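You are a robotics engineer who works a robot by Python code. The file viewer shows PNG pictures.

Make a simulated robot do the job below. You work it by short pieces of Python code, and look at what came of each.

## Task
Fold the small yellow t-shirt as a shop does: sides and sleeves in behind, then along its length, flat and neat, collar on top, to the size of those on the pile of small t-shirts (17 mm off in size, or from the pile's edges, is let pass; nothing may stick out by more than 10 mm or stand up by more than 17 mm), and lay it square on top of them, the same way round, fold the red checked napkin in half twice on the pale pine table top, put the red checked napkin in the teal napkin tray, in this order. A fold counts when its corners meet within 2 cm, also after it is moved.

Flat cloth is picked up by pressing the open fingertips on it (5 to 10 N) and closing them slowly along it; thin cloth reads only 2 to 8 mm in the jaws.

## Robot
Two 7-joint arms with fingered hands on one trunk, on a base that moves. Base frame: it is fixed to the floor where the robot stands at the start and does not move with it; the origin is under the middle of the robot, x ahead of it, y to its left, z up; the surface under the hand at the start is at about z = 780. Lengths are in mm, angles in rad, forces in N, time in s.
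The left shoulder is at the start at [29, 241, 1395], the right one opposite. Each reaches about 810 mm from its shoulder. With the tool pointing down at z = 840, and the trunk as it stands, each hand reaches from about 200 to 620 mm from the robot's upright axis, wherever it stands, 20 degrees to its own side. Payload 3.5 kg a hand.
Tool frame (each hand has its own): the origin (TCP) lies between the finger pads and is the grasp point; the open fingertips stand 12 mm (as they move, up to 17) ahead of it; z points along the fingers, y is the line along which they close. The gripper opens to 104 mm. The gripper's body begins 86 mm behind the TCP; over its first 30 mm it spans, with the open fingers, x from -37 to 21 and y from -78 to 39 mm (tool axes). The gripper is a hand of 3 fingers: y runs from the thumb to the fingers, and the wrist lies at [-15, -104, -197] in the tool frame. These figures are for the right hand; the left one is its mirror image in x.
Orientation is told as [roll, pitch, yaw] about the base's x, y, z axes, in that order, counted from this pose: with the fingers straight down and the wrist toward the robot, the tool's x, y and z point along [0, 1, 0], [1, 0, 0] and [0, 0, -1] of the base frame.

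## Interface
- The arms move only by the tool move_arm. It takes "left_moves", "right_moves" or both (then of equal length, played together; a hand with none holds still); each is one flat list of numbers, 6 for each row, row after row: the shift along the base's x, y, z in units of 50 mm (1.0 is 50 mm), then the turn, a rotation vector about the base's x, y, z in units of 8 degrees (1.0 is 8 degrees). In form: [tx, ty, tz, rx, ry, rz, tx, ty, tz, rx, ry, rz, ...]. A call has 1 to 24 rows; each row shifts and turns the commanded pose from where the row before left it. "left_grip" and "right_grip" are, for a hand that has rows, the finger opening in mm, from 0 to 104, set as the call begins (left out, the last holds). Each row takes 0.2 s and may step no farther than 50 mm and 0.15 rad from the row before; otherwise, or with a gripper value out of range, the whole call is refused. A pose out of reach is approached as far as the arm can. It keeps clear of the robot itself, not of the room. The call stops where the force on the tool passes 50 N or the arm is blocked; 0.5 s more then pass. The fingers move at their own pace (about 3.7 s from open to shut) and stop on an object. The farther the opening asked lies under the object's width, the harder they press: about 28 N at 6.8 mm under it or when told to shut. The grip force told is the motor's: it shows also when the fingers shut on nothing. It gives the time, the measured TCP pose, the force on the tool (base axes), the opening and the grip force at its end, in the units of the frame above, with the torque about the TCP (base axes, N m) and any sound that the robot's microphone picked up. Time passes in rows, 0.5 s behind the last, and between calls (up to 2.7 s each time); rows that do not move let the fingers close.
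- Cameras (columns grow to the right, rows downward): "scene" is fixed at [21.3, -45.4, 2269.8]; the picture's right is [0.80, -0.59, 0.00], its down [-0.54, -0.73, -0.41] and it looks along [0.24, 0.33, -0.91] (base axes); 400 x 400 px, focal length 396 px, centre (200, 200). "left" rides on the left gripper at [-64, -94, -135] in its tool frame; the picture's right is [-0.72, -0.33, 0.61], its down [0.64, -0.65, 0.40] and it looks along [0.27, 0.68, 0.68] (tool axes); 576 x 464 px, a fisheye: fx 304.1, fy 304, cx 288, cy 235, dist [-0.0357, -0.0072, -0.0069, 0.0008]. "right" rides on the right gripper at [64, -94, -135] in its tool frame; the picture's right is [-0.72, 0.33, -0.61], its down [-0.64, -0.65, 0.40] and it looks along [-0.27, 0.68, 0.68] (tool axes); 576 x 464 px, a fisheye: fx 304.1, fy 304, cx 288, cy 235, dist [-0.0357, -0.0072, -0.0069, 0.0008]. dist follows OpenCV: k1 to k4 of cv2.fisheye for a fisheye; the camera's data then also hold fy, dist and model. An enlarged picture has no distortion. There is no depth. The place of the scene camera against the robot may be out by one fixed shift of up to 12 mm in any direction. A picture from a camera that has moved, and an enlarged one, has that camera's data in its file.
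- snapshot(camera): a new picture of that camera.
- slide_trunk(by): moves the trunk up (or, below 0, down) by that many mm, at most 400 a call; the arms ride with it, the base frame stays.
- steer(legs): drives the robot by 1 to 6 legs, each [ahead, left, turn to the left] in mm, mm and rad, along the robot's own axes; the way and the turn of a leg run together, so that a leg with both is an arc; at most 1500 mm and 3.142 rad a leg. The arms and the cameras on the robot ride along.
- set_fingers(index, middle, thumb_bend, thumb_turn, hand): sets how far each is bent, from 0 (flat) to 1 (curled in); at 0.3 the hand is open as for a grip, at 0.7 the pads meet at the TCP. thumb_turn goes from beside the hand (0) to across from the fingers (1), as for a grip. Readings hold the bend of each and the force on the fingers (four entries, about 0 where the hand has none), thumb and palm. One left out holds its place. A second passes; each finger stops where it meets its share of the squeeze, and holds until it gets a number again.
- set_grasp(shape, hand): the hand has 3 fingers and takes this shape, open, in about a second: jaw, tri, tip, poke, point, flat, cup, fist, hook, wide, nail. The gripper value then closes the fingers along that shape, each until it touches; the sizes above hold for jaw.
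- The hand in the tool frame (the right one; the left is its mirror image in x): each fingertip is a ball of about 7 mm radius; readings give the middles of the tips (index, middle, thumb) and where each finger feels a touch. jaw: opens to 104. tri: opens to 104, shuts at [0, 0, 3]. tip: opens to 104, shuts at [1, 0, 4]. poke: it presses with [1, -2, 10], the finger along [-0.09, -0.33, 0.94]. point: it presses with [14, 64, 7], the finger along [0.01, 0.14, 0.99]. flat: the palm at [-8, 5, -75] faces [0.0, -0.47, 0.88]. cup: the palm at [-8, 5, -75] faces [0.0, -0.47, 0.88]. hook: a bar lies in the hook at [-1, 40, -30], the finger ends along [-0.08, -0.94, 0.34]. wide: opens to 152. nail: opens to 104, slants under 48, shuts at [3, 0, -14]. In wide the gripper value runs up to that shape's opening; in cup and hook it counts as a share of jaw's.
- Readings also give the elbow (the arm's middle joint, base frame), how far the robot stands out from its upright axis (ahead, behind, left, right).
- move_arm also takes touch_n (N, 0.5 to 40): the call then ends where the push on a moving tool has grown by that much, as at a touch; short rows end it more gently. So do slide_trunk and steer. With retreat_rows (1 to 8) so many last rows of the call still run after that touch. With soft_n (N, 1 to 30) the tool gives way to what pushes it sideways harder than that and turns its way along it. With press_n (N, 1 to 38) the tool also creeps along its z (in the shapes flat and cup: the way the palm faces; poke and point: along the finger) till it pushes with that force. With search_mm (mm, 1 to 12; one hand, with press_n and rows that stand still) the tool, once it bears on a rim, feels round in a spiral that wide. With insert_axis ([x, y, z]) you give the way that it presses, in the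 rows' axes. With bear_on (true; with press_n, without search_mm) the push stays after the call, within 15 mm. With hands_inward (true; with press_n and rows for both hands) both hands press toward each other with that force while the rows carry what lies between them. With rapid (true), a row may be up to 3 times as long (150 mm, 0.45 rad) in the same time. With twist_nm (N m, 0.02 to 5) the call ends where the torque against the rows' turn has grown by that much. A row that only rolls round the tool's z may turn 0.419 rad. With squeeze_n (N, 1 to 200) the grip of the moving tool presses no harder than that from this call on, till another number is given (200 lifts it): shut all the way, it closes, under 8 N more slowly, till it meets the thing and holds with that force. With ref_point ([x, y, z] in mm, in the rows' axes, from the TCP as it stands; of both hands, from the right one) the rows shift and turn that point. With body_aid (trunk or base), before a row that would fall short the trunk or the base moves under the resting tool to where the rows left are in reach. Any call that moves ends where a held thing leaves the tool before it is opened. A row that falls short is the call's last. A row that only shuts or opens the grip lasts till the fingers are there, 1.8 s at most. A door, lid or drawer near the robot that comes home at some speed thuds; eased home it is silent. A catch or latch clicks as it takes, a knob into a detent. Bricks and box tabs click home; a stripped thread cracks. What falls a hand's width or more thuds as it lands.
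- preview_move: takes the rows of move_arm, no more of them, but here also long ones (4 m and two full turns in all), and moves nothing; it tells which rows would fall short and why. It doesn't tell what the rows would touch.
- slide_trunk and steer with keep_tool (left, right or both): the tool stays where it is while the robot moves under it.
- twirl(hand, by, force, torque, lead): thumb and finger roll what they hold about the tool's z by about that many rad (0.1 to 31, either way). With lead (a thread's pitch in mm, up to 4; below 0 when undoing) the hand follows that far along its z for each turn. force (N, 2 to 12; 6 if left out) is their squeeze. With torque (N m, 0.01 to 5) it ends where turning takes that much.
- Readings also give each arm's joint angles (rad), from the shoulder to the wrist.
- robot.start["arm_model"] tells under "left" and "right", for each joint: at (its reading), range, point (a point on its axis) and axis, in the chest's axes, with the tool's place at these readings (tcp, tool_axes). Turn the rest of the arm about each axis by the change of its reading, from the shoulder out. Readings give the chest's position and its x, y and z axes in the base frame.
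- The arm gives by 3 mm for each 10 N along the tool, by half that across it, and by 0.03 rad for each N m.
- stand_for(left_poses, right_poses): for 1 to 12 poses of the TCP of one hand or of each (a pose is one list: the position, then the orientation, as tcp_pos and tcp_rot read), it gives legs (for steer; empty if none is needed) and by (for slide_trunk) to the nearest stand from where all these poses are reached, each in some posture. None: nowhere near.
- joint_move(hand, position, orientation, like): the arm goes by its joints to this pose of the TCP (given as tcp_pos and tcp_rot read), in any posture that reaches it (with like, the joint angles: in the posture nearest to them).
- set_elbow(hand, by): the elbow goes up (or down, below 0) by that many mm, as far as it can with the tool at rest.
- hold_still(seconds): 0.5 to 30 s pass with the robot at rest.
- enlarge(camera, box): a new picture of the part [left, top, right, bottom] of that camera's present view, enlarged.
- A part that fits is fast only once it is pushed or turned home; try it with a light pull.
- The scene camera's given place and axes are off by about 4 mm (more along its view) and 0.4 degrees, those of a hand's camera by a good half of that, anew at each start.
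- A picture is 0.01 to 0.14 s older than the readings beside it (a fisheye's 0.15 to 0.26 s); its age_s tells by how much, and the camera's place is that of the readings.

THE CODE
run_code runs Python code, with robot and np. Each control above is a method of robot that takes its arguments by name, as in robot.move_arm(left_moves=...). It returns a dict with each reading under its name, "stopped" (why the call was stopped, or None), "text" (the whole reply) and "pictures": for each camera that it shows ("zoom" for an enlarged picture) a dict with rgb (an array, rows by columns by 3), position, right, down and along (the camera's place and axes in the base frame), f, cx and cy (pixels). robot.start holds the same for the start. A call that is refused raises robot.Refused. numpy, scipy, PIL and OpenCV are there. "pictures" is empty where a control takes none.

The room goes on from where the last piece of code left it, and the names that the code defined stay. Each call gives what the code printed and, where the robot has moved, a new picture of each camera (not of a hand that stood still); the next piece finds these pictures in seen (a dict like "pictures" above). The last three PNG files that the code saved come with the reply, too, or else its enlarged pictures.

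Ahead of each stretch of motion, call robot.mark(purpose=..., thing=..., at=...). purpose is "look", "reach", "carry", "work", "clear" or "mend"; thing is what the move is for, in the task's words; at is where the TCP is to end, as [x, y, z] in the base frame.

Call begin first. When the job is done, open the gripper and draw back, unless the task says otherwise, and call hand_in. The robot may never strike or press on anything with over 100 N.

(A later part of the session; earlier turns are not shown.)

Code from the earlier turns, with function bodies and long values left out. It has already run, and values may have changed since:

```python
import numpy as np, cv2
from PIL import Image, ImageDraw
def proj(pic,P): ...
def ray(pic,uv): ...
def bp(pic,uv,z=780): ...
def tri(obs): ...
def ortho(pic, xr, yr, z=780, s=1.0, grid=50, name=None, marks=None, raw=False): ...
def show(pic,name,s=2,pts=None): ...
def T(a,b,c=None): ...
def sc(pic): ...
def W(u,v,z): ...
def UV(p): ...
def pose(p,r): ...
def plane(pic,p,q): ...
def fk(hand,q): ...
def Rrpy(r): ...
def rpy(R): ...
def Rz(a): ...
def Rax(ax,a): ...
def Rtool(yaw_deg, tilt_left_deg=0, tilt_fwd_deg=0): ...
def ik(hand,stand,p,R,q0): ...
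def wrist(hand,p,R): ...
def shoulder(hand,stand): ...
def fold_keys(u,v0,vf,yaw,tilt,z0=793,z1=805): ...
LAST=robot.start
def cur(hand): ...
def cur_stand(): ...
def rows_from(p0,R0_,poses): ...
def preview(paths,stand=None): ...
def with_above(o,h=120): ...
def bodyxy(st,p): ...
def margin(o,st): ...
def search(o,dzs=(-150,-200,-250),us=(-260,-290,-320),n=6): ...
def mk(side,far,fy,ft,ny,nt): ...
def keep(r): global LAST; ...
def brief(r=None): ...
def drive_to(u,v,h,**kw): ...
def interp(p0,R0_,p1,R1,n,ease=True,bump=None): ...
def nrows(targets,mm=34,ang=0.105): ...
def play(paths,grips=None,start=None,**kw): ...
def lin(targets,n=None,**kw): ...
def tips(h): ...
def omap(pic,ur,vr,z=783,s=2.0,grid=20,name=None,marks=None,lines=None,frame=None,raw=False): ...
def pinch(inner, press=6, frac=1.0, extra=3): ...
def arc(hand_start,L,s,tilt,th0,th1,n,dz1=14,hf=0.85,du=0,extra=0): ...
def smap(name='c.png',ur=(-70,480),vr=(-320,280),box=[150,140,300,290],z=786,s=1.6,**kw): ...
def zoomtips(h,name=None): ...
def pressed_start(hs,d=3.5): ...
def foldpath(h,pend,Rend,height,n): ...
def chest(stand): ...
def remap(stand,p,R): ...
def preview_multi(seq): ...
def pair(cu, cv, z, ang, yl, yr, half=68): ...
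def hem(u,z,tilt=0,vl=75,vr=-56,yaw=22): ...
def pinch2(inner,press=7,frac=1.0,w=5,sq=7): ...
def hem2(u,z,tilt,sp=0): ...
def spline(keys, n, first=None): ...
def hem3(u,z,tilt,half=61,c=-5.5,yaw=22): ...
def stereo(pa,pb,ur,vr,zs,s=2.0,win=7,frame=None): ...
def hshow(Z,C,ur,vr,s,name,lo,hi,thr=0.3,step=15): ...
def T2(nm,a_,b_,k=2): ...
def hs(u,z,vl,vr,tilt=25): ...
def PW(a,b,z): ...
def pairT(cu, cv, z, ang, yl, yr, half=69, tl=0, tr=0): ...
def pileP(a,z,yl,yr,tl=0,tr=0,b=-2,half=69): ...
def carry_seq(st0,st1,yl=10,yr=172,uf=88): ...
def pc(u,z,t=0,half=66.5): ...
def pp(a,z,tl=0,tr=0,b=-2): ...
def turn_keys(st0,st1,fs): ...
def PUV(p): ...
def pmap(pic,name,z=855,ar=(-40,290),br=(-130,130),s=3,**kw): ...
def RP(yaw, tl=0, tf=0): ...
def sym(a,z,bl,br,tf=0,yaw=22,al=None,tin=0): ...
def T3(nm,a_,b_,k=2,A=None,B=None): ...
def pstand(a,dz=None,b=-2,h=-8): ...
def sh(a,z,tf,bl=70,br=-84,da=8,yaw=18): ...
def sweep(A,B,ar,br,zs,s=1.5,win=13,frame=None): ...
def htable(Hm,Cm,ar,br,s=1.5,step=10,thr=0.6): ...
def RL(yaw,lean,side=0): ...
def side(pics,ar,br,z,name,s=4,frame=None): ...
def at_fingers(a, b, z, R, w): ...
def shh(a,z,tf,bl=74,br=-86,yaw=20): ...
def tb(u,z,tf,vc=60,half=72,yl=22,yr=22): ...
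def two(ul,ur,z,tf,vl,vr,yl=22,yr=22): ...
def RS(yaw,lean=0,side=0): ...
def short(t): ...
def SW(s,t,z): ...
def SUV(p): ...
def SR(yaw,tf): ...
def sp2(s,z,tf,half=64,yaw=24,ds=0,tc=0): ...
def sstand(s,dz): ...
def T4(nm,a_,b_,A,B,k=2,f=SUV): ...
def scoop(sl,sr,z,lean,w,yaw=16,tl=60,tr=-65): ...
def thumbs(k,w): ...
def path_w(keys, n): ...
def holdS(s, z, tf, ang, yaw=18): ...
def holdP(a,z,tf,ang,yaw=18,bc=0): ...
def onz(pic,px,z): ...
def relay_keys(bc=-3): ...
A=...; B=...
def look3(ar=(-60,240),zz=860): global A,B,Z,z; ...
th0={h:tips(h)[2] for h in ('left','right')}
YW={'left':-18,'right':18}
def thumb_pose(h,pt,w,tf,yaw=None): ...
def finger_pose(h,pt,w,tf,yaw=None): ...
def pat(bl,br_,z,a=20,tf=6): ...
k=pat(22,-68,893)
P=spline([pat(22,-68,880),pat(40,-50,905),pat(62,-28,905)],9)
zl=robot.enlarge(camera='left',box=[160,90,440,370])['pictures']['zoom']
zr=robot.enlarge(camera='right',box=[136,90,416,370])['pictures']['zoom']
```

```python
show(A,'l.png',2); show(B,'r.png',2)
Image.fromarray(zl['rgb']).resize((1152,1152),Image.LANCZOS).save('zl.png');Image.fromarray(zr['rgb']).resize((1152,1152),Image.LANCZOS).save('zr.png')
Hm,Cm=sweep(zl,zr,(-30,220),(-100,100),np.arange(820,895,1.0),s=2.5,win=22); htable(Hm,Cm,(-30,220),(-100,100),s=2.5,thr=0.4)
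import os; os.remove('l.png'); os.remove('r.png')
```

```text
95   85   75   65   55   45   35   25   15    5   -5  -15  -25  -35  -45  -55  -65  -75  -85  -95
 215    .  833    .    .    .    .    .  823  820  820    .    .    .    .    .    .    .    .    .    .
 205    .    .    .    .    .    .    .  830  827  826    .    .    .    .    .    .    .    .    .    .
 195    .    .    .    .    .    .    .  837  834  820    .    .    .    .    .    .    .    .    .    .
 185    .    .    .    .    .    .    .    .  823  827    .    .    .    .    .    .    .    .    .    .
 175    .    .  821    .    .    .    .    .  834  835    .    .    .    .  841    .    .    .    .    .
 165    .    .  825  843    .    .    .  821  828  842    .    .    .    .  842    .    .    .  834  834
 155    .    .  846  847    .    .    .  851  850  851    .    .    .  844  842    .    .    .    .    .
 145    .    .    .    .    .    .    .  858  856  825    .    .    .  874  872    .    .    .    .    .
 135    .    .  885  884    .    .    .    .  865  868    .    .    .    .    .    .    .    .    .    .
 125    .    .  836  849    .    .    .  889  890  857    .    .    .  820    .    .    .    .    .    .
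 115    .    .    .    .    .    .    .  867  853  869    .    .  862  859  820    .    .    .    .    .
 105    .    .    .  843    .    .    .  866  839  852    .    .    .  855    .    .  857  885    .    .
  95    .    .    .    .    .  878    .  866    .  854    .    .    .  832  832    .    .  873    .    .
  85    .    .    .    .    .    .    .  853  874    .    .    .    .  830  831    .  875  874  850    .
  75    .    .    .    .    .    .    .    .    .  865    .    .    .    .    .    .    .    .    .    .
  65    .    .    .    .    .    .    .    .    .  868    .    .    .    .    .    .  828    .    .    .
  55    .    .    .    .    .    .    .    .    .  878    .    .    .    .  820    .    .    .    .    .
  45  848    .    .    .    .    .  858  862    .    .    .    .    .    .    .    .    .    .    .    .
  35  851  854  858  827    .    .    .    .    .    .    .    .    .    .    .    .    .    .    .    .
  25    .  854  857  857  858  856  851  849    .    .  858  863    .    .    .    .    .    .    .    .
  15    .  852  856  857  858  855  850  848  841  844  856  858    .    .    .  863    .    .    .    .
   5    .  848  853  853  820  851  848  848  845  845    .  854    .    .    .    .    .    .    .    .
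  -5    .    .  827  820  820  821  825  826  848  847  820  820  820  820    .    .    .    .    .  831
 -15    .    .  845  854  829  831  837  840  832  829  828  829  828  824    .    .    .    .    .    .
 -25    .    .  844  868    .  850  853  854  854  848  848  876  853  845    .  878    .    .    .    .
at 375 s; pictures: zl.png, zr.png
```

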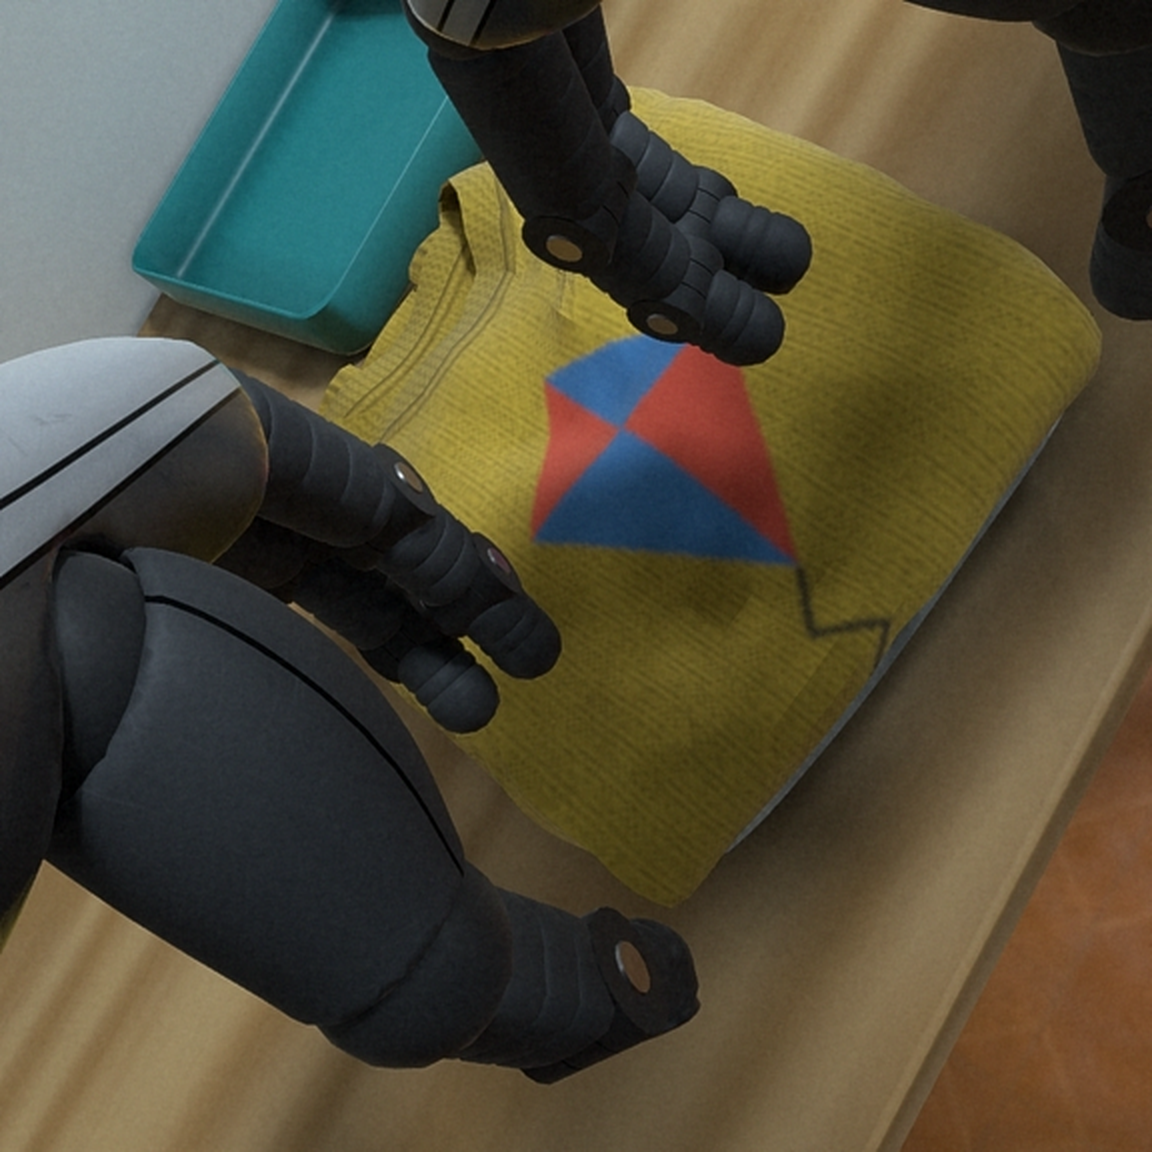

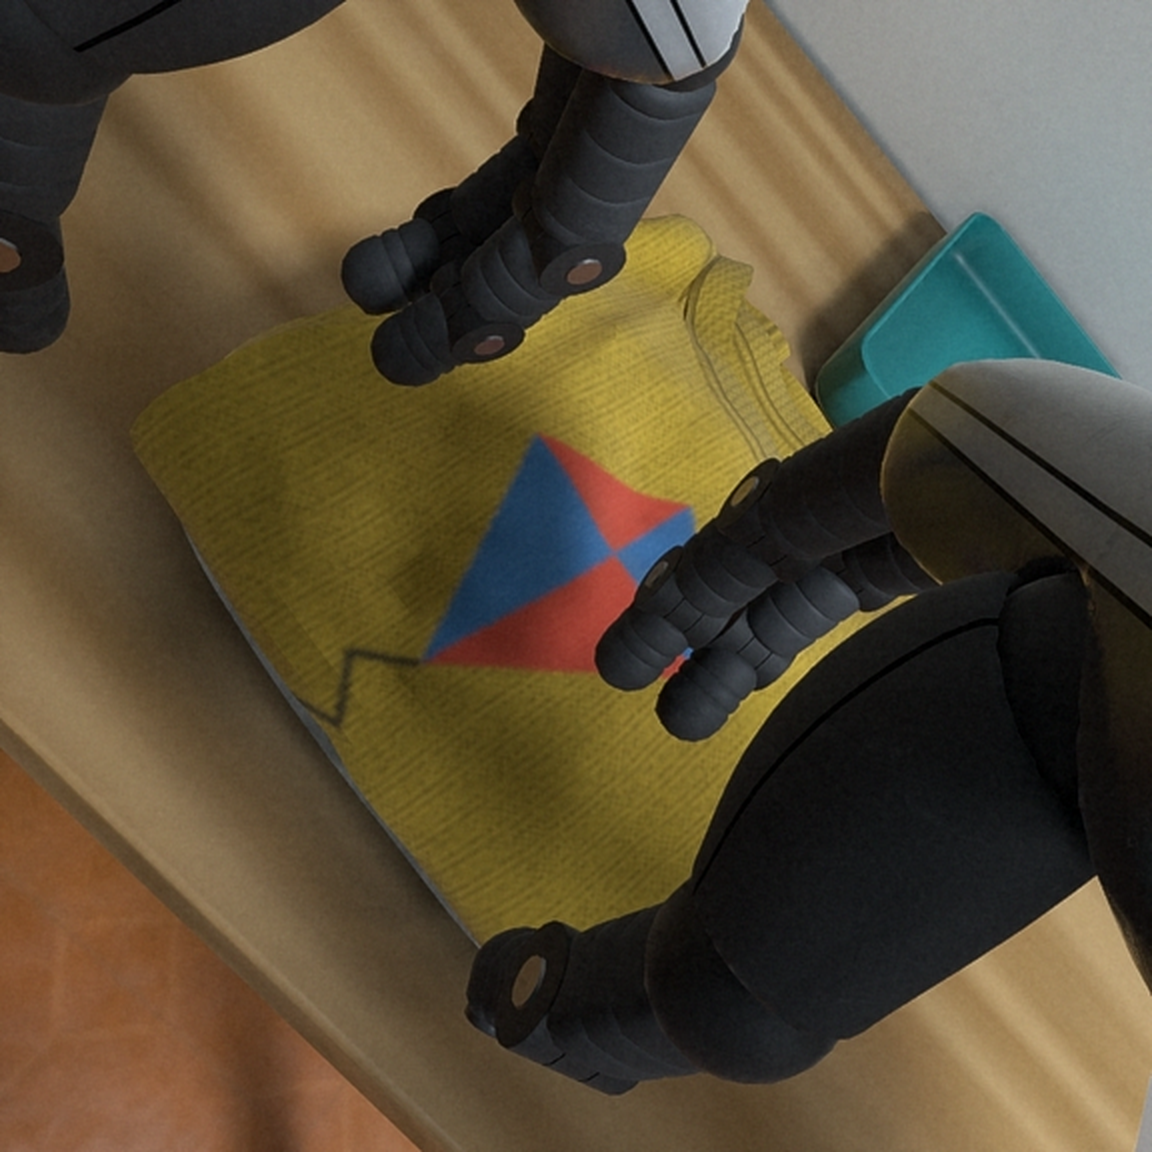

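```python
T4('kite bottom',(798,565),(422,662),zl,zr,f=PUV); T4('string c1',(813,633),(350,652),zl,zr,f=PUV); T4('string c2',(887,622),(338,727),zl,zr,f=PUV); T4('string end',(877,667),(302,705),zl,zr,f=PUV)
T4('kite c',(621,428),(614,553),zl,zr,f=PUV); T4('kite top',(546,381),(692,505),zl,zr,f=PUV); T4('kite left',(534,541),(536,434),zl,zr,f=PUV)
T4('left corner',(682,903),(132,428),zl,zr,f=PUV)
z=robot.enlarge(camera='scene',box=[218,232,300,314])['pictures']['zoom']; Z=sc(z)
pmap(Z,'z.png',z=840,ar=(-40,240),br=(-120,120),s=4)
```

```text
kite bottom [11.7  3.6] 851.4 [0.4 0.4]
string c1 [ 0.5 14.6] 848.3 [0.4 0.4]
string c2 [-7.5  2.8] 838.0 [0.5 0.5]
string end [-8.5 11.8] 831.2 [0.3 0.3]
kite c [64.3 -1.8] 868.0 [0.9 0.9]
kite top [96.4 -3.6] 868.2 [0.5 0.5]
kite left [66.  33.4] 868.3 [0.8 0.8]
left corner [-11.   79.1] 849.2 [0.9 0.9]
at 375 s; pictures: z.png
```

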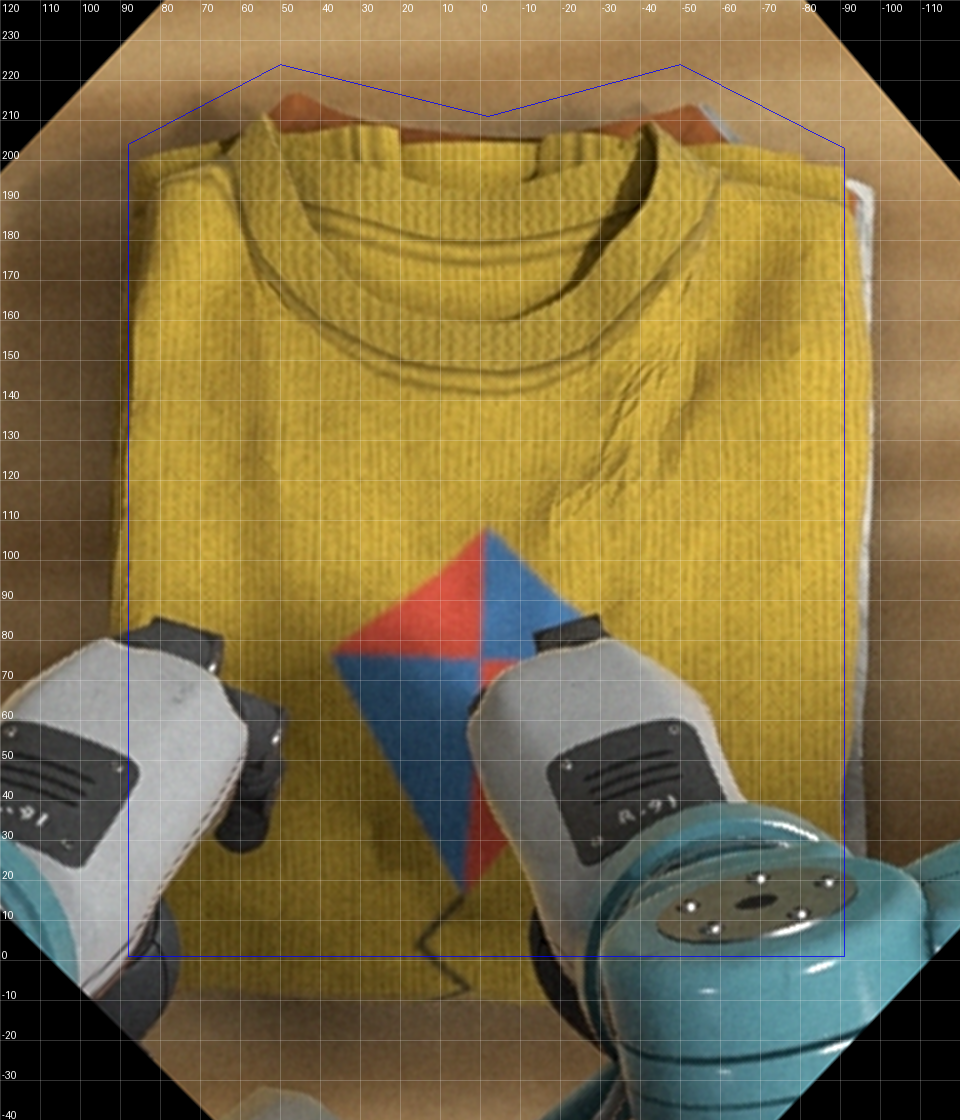

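```python
def pat2(z,da=0): return pat(27,-54,z,a=114+da,tf=1)
robot.mark(purpose="work", thing="small yellow t-shirt", at=[float(x) for x in pat2(834,10)['left'][0]])
P=spline([pat(40,-45,903,a=85,tf=3),pat2(888),pat2(862),pat2(846,4),pat2(834,11)],18); t=preview(P); print(t)
if 'every row' in t:
    r=play(P); brief()
    for h in th0: print(h,[(PUV(t).round(0),round(t[2])) for t in tips(h)],LAST[h+'_finger forces'])
    z=robot.enlarge(camera='scene',box=[218,232,300,314])['pictures']['zoom']; Z=sc(z); pmap(Z,'z.png',z=840,ar=(-40,240),br=(-120,120),s=3)
```

```text
every row is in reach
t 379.4 stopped: None stand [-349.2 -233.7   -8.3 -197.4]
  left uv [  89.9 -258.5] z 839.5 rot [ -0.5   0.8 -10.8] F [-0.9, -0.6, 2.6] w 51.4 gf 0.1 elbow [14. 80.] 1065.0 q [ 1.22  0.5  -1.61  2.02  0.46 -1.33  1.33]
  right uv [  77.3 -353.2] z 839.7 rot [ 0.1  0.8 25.3] F [-0.3, -0.2, 1.9] w 51.7 gf 0.0 elbow [-103. -652.] 1065.0 q [ 1.2   0.58 -1.58  2.07  0.46 -1.3   1.28]
left [(array([123.,  18.]), 835), (array([126.,  35.]), 837), (array([61., 45.]), 836)] [0.0, 0.1, 0.0, 0.0, 0.1, 0.1]
right [(array([122., -46.]), 835), (array([129., -62.]), 836), (array([ 62., -72.]), 837)] [0.0, 0.0, 0.1, 0.0, 0.0, 0.0]
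at 380 s; pictures: scene, right, left, z.png
```

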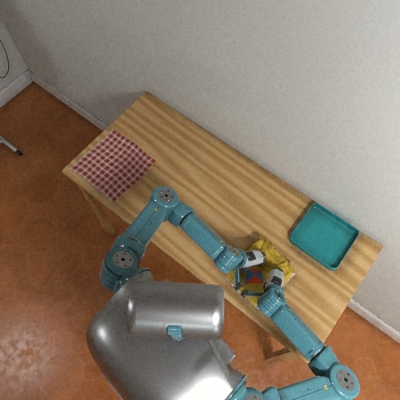

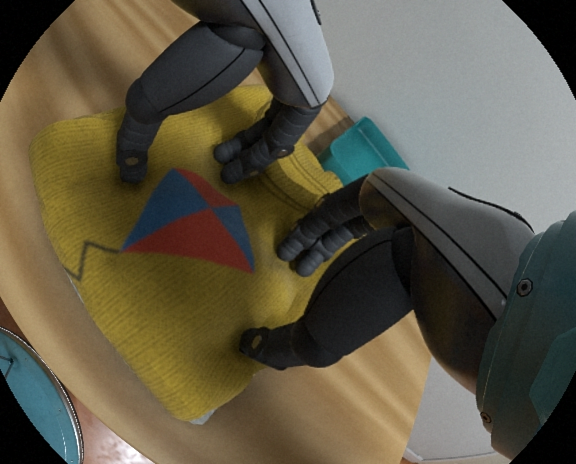

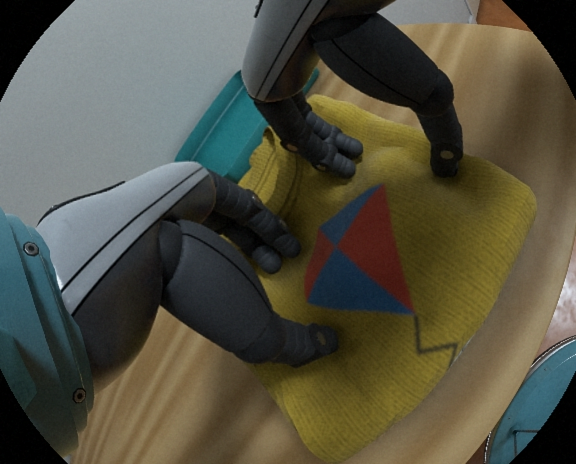

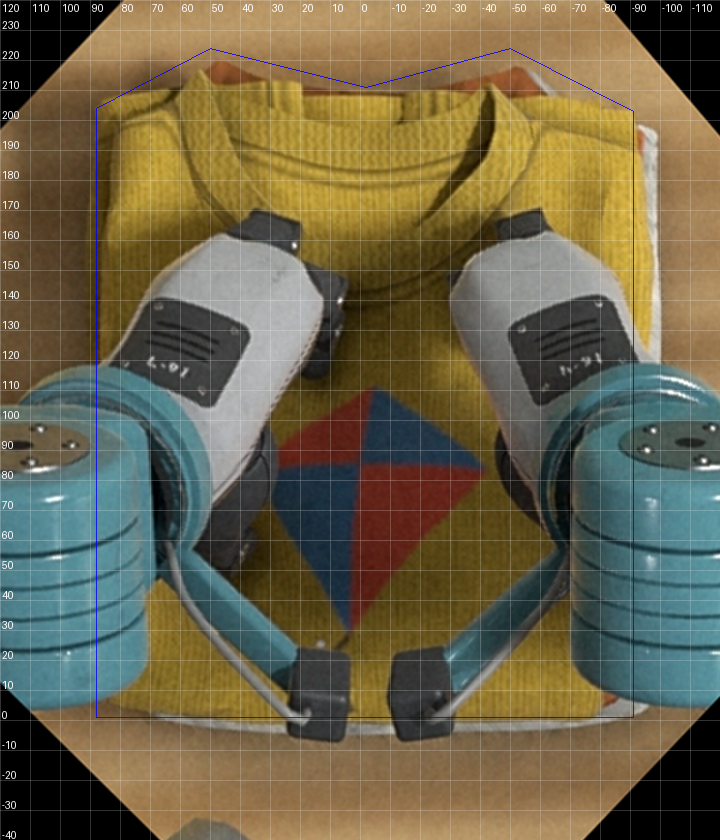

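```python
robot.mark(purpose="clear", thing="small yellow t-shirt", at=[float(x) for x in PW(135,95,965)])
k1={h:(cur(h)[0]+np.array([0,0,45]),cur(h)[1]) for h in th0}
k2={'left':(PW(135,105,965),RP(-14,0,5)),'right':(PW(135,-105,965),RP(18,0,5))}
P=spline([k1,k2],10); print(preview(P))
r=play(P); brief(); look3(zz=856,ar=(-40,260))
zl=robot.enlarge(camera='left',box=[290,130,560,400])['pictures']['zoom']; zr=robot.enlarge(camera='right',box=[16,130,286,400])['pictures']['zoom']
Hm,Cm=sweep(zl,zr,(-20,220),(-100,100),np.arange(825,890,1.0),s=2.5,win=22); htable(Hm,Cm,(-20,220),(-100,100),s=2.5,thr=0.4)
side([zl,zr],(-30,240),(-120,120),856,'s.png',s=3)
z=robot.enlarge(camera='scene',box=[218,232,300,314])['pictures']['zoom']; Z=sc(z); pmap(Z,'z.png',z=840,ar=(-40,240),br=(-120,120),s=3)
```

```text
every row is in reach
t 382.3 stopped: None stand [-349.2 -233.7   -8.3 -198.1]
  left uv [ 141.6 -193.6] z 964.0 rot [-1.1  4.8 -7. ] F [-0.2, -0.1, 0.1] w 52.2 gf 0.0 elbow [ 19. 130.] 1137.0 q [ 1.45  0.69 -1.37  2.07  0.92 -1.43  1.12]
  right uv [ 112.6 -402.3] z 964.2 rot [ 1.7  4.6 25. ] F [0.6, -0.3, -0.2] w 51.7 gf 0.1 elbow [-100. -684.] 1136.0 q [ 1.44  0.7  -1.35  2.07  0.95 -1.38  1.04]
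       95   85   75   65   55   45   35   25   15    5   -5  -15  -25  -35  -45  -55  -65  -75  -85  -95
 215  837  837  842  849  848  848  845  845  844  837  841  844  850  851  861  872  872    .  852  851
 205  847  838  845  851    .  850  845  845  843  848  847  844  850  851  862  862  826  852  845    .
 195  836    .    .  854    .  858  847  847  845  850  833  843  844    .  864    .  857  853    .    .
 185  836  837    .  854  853  857  848  846  845  850  839  843  847  861  863  857  857    .    .    .
 175  838  839    .    .  852  847  849  847  847  851  843  846  850  857  856  856    .    .  855  849
 165    .    .  844  843  845  846  846  846  847  842  849  851  851  855  855  855  849    .  855  849
 155  843  844    .    .  845  846  846  847  848  849  849  850  850  851  854  847    .  852  854  848
 145  843    .    .  846    .    .  847  847  848  850  851  851  850  850  844  844  847    .    .    .
 135    .    .    .  849  849    .  842  847  848  854  850  850  849  844  843  843  844  846  848  848
 125    .    .  853    .  849    .  842  843    .    .  847  847  847  846  844  843  843  846  849  844
 115  845    .  853    .    .  849    .    .  843  843  845    .    .    .    .    .  844    .    .  845
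 105  848  848  842    .    .  851    .    .    .  846  847  854  855  854  855    .    .  852    .  846
  95  845    .  830    .    .  851    .  852  850  849  850  854  855  855  856  857  858  855    .  847
  85  846    .  854    .    .    .    .  856  828    .    .  834  854  856  857  858  859    .  846  846
  75  846  845  854    .    .    .  853  853    .    .    .    .    .  857  856  857  859  836    .  846
  65  846  845  829    .    .    .    .  852    .    .  855    .  858  858  836  856  857    .  845  845
  55  847  844  855    .    .    .    .    .  851    .  854    .  858  858  842  855  835    .  840  840
  45  849  844  855    .    .    .    .    .  851    .    .  856    .  842  842    .    .    .  839  838
  35  847  855  854  837    .    .  859    .    .    .    .    .    .    .  847  826  826  852    .  837
  25  848  854  854  838    .    .  830    .    .  848    .    .    .    .    .    .    .    .    .    .
  15    .    .    .    .    .    .    .    .  846  847    .    .    .    .    .    .    .    .    .  829
   5    .    .    .    .    .    .    .    .  838  834    .    .  889  889  889    .    .  842  843    .
  -5  873  876  869  870  874    .  889    .    .  873    .  869  861    .    .    .    .  842    .    .
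 -15  840  845  838  887  884  877  873  825  861  858  845  845  828  840    .    .    .    .    .    .
at 382 s; pictures: scene, right, left, s.png, z.png
```

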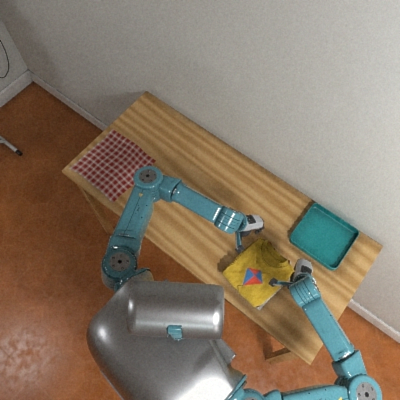

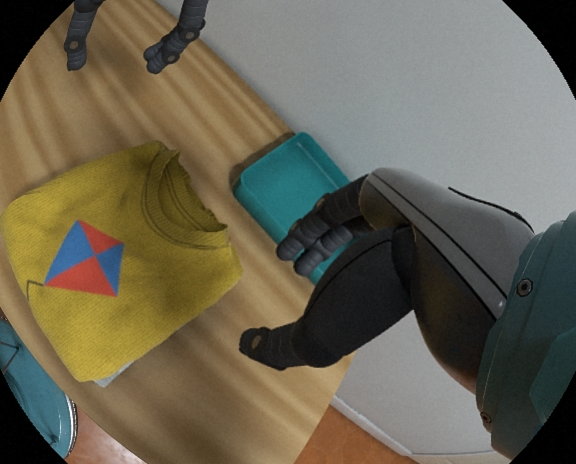

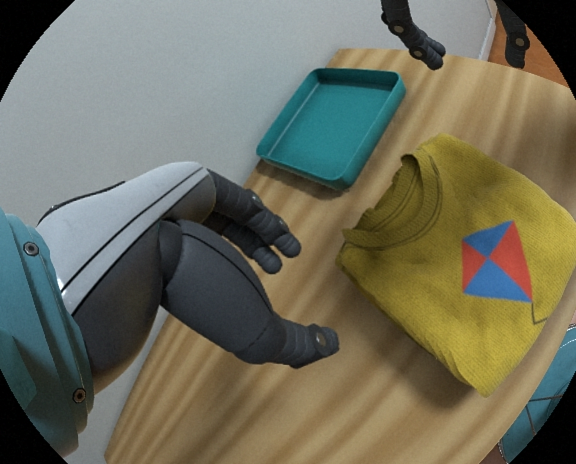

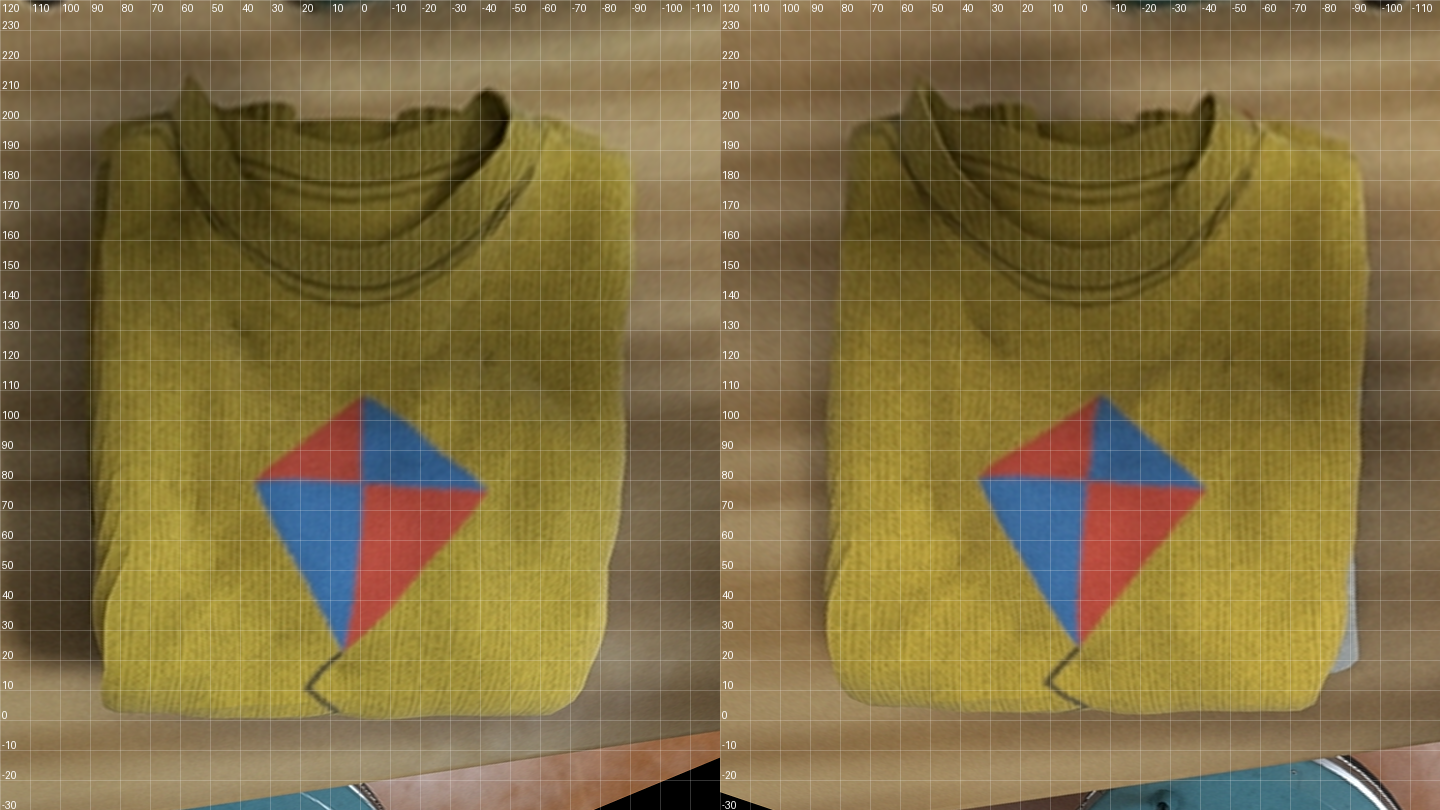

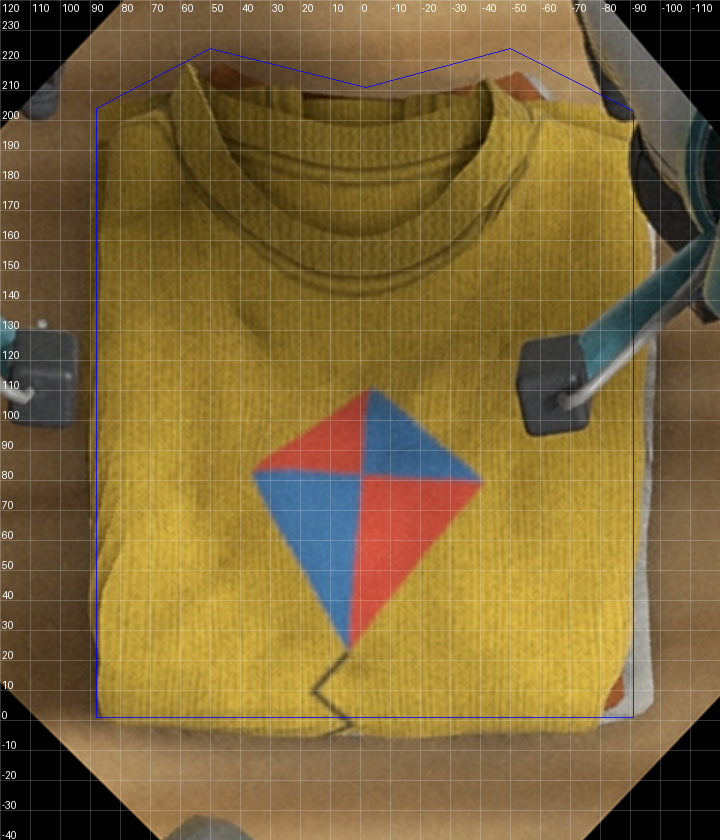

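```python
def pat3(z,a=194): return pat(49,-46,z,a=a,tf=17)
robot.mark(purpose="work", thing="small yellow t-shirt", at=[float(x) for x in pat3(836)['left'][0]])
P=spline([pat(60,-57,905,a=190,tf=15),pat3(875),pat3(850),pat3(835)],14); t=preview(P); print(t)
if 'every row' in t:
    r=play(P); brief()
    for h in th0: print(h,[(PUV(t).round(0),round(t[2])) for t in tips(h)],LAST[h+'_finger forces'])
    show(robot.snapshot(camera='left')['pictures']['left'],'l.png',2)
    z=robot.enlarge(camera='scene',box=[55,115,165,225])['pictures']['zoom']; ZN=sc(z); omap(ZN,(-70,290),(290,640),z=782,s=2.5,grid=10,name='n.png')
```

```text
every row is in reach
t 385.6 stopped: None stand [-349.2 -233.7   -8.3 -198.3]
  left uv [ 164.5 -246.3] z 848.1 rot [ -5.2  16.1 -11.4] F [0.6, 0.1, 2.3] w 52.1 gf 0.1 elbow [29. 61.] 1087.0 q [ 1.31  0.44 -1.44  1.58  0.99 -1.22  0.89]
  right uv [ 149.  -355.1] z 848.2 rot [ 5.3 16.1 25.8] F [2.1, -0.2, 1.9] w 51.6 gf 0.1 elbow [ -65. -614.] 1086.0 q [ 1.31  0.42 -1.44  1.57  0.99 -1.22  0.89]
left [(array([193.,  41.]), 835), (array([197.,  57.]), 834), (array([134.,  67.]), 854)] [0.0, 0.0, 0.0, 0.0, 0.0, 0.0]
right [(array([191., -38.]), 836), (array([197., -54.]), 835), (array([134., -64.]), 855)] [0.1, 0.0, 0.1, 0.0, 0.0, 0.1]
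at 386 s; pictures: scene, right, left, l.png, n.png
```

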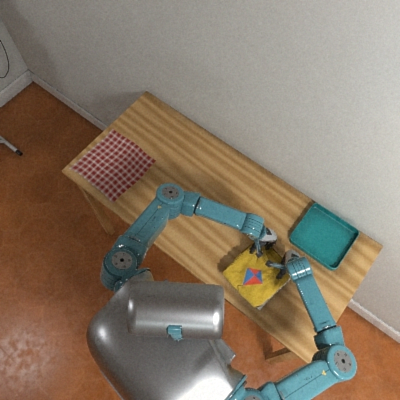

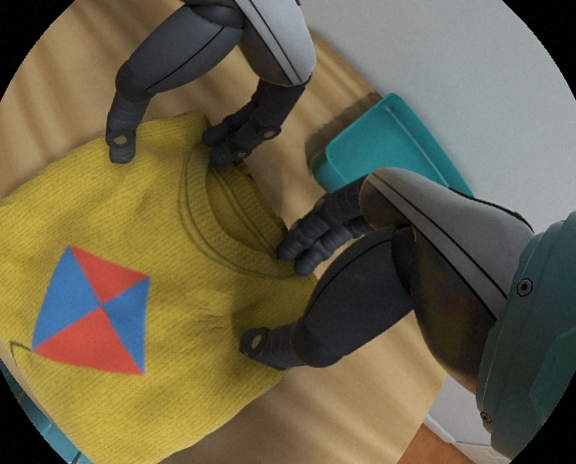

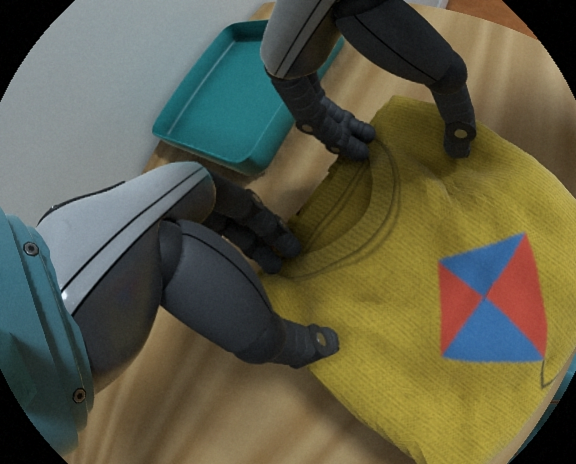

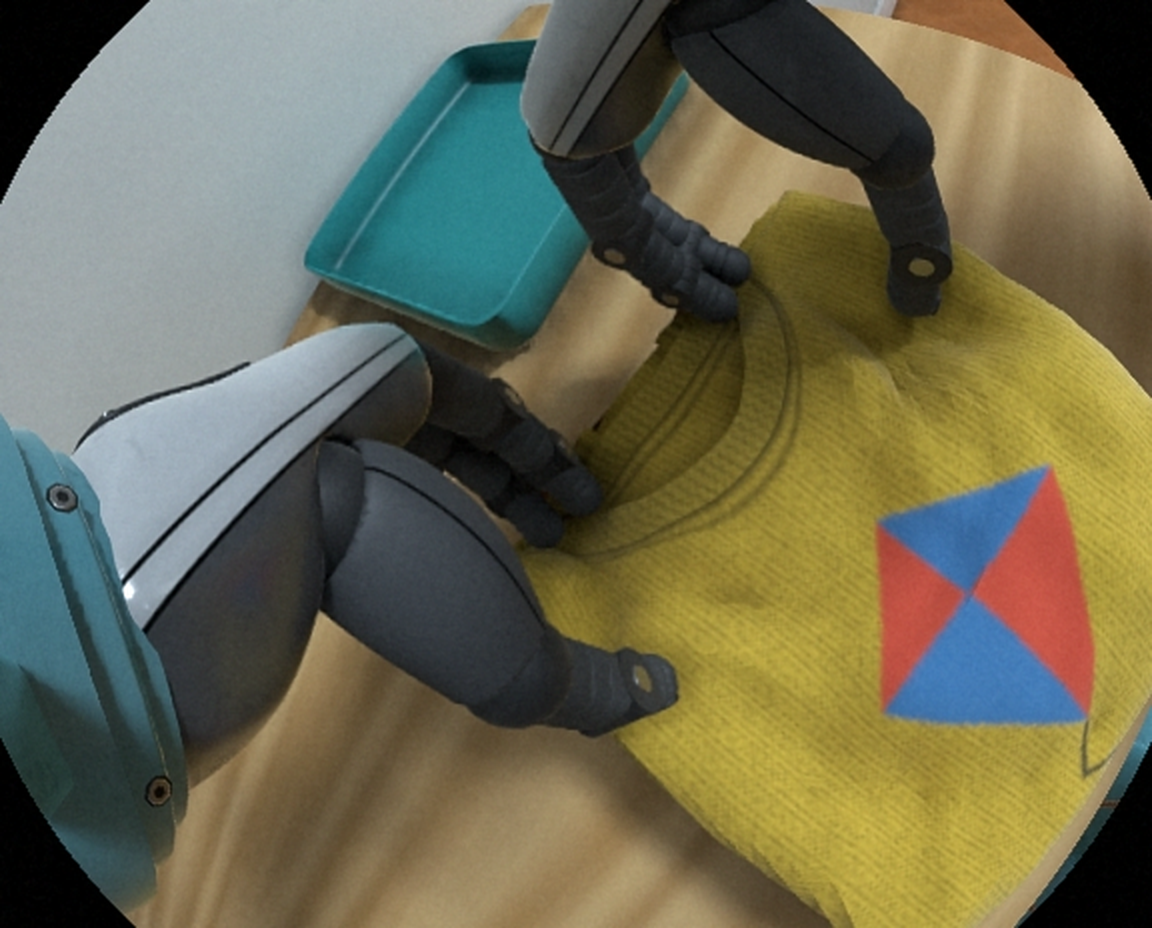

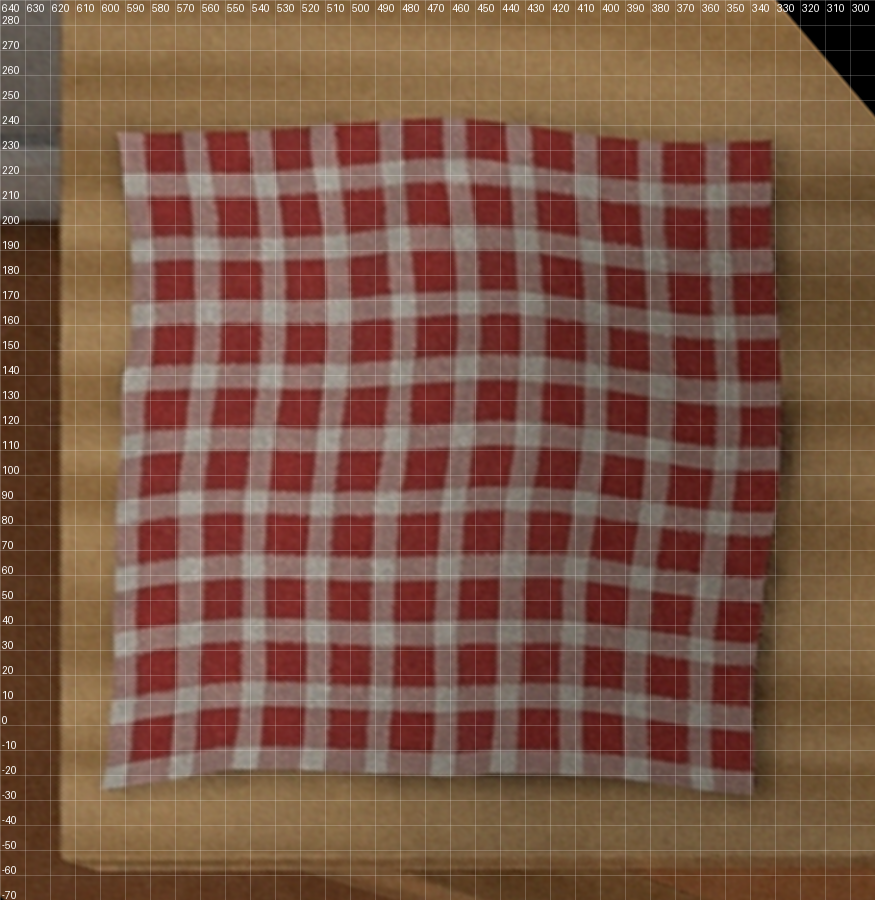

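```python
def f1(u,z,tf,vl=579,vr=345,y=0): return {'left':(W(u,vl,z),Rtool(-y,0,tf)),'right':(W(u,vr,z),Rtool(y,0,tf))}
F1=[f1(150,950,0),f1(212,795,0),f1(190,850,-8),f1(120,900,-18),f1(55,850,-28),f1(21,803,-32),f1(-30,800,-10),f1(0,900,0)]
def f2(v,z,ln,sgn,near='left',un=-5,uf=95,dy=0):
    # sgn: direction of travel along v
    ul,ur=(un,uf) if near=='left' else (uf,un)
    return {'left':(W(ul,v,z),RS(-90+dy,-sgn*ln)),'right':(W(ur,v,z),RS(90-dy,sgn*ln))}
def F2(sgn,near,dy=0):
    c=465; return [f2(c+sgn*d,z_,ln,sgn,near,dy=dy) for d,z_,ln in [(-105,860,0),(-105,795,0),(-83,850,8),(-10,900,18),(55,850,26),(88,806,30),(135,803,10)]]
for st in [(-400,465,0,-200),(-380,465,0,-200),(-420,465,0,-200)]:
    print(st,'F1',short(preview_multi([(st,k) for k in F1]))[:400])
for sgn in (-1,1):
  for near in ('left','right'):
    for st in [(-380,465,0,-200)]:
        print(sgn,near,st,short(preview_multi([(st,f1(0,900,0))]+[(st,k) for k in F2(sgn,near)]))[:500])
```

```text
(-400, 465, 0, -200) F1 every row is in reach
(-380, 465, 0, -200) F1 every row is in reach
(-420, 465, 0, -200) F1 every row is in reach
-1 left (-380, 465, 0, -200) every row is in reach
-1 right (-380, 465, 0, -200) every row is in reach
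1 left (-380, 465, 0, -200) every row is in reach
1 right (-380, 465, 0, -200) every row is in reach
at 386 s; pictures: scene
```

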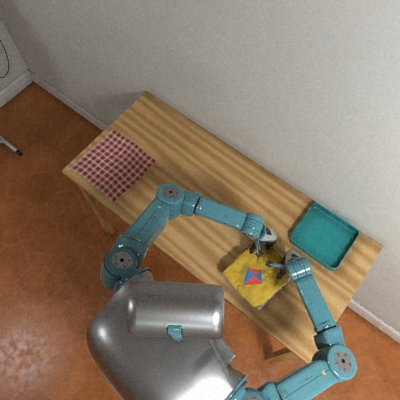

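```python
sN=(-390,465,0,cur_stand()[3])
k1={h:(cur(h)[0]+np.array([0,0,42]),cur(h)[1]) for h in th0}
k2={h:remap(sN,*x) for h,x in f1(125,960,0,vl=582,vr=348,y=5).items()}
robot.mark(purpose="clear", thing="small yellow t-shirt", at=[float(x) for x in k2['left'][0]])
P=spline([k1,k2],10); print(preview(P))
r=play({h:p[:3] for h,p in P.items()}) if False else None
r=play(P,grips={'left':40,'right':40}); brief(); look3(zz=850,ar=(-40,260))
zl=robot.enlarge(camera='left',box=[290,130,560,400])['pictures']['zoom']; zr=robot.enlarge(camera='right',box=[16,130,286,400])['pictures']['zoom']
Hm,Cm=sweep(zl,zr,(-20,230),(-100,100),np.arange(825,890,1.0),s=2.5,win=22); htable(Hm,Cm,(-20,230),(-100,100),s=2.5,thr=0.4)
side([zl,zr],(-30,240),(-120,120),848,'s.png',s=3)
z=robot.enlarge(camera='scene',box=[218,232,300,314])['pictures']['zoom']; Z=sc(z); pmap(Z,'z.png',z=840,ar=(-40,240),br=(-120,120),s=3)
```

```text
every row is in reach
t 388.1 stopped: None stand [-349.2 -233.7   -8.3 -198.1]
  left uv [ 177.1 -192.8] z 960.2 rot [-0.2  0.1  1.7] F [-0.2, -0.2, -0.3] w 39.6 gf 0.1 elbow [ 24. 120.] 1137.0 q [ 1.46  0.65 -1.41  2.    0.79 -1.44  1.25]
  right uv [ 142.9 -424.1] z 959.6 rot [ 0.2  0.4 12. ] F [1.0, -0.5, -0.1] w 40.4 gf 0.0 elbow [ -95. -678.] 1133.0 q [ 1.44  0.68 -1.38  2.02  0.79 -1.45  1.23]
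       95   85   75   65   55   45   35   25   15    5   -5  -15  -25  -35  -45  -55  -65  -75  -85  -95
 225    .  831  830    .    .  825  828  845  846  850  854  852  854  859  862  865  867  866  844  845
 215    .  845  830    .  845  852  853  841  840    .    .    .    .    .  847    .    .    .    .    .
 205    .    .  844  843  845    .  855  865    .    .    .  838  832    .  847    .    .  853    .    .
 195  835  835    .  846  845  847  848  850    .  849  843  825  830  830  847  846    .  859    .  875
 185  836    .    .    .  847  848  849  850  856  856  825  827  832    .  847  847    .    .    .  852
 175    .    .    .    .  848  848  848  850  856  861    .    .  843    .  849  848    .    .    .  851
 165  845  846  846  843  844  847  848  849  852  856  843  844  843  850  851  848  863    .  837    .
 155    .  846  846  844  845  846  849  850  851  858  838  844  848  849  873  847    .    .  837    .
 145  843  843  849  846    .  846  847  851  854  859  843  848  849    .    .    .    .    .  836    .
 135  846    .  851  850  849    .  845  847  852  863  853  853  836  836  846    .  851  852  853    .
 125  847  847  853  852  851  852  845  846    .  851  851  852  853  853  850    .    .    .    .  848
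 115  847  848  854  853  852  852    .  846  847  848  849    .    .  857    .    .    .    .  851  850
 105  850  851  837  854  852  853  852  850  848  849  850  855  858  858  859  859    .    .    .  850
  95  848  848  838  838  852  853  853  853  851  850  852  857  857  858  859  860  862  861    .  849
  85  850  849  857  838  851  853  855  856  854  852  855  856  857  859  859  859  861  846  848  849
  75  849  848  857  855  848    .  855  856  857  857  857  858  859  859  858  859  860  858    .  848
  65    .  849  858    .  847    .    .  855    .    .  857    .  859  860  858  858  857  826    .  847
  55    .    .    .  836    .  845    .  853  854  857  857  858  859  860  843  857  825  825    .    .
  45    .    .    .    .    .    .    .    .  854  855  857  858  859  843  843  856  825    .    .    .
  35    .    .    .    .    .    .  848    .    .  852  855    .    .  859  843  826    .    .    .    .
  25    .    .    .    .    .    .    .    .  848  849    .    .    .    .    .    .    .    .    .    .
  15    .    .    .    .    .    .    .    .  866  847    .    .    .    .    .    .    .    .    .    .
   5    .    .    .    .    .    .    .    .    .    .    .    .    .    .    .    .    .    .    .    .
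  -5    .    .    .    .    .    .    .    .    .    .    .    .    .    .    .    .    .    .    .    .
 -15    .    .    .    .    .    .    .    .    .    .    .    .    .    .    .    .    .    .    .    .
at 388 s; pictures: scene, right, left, s.png, z.png
```

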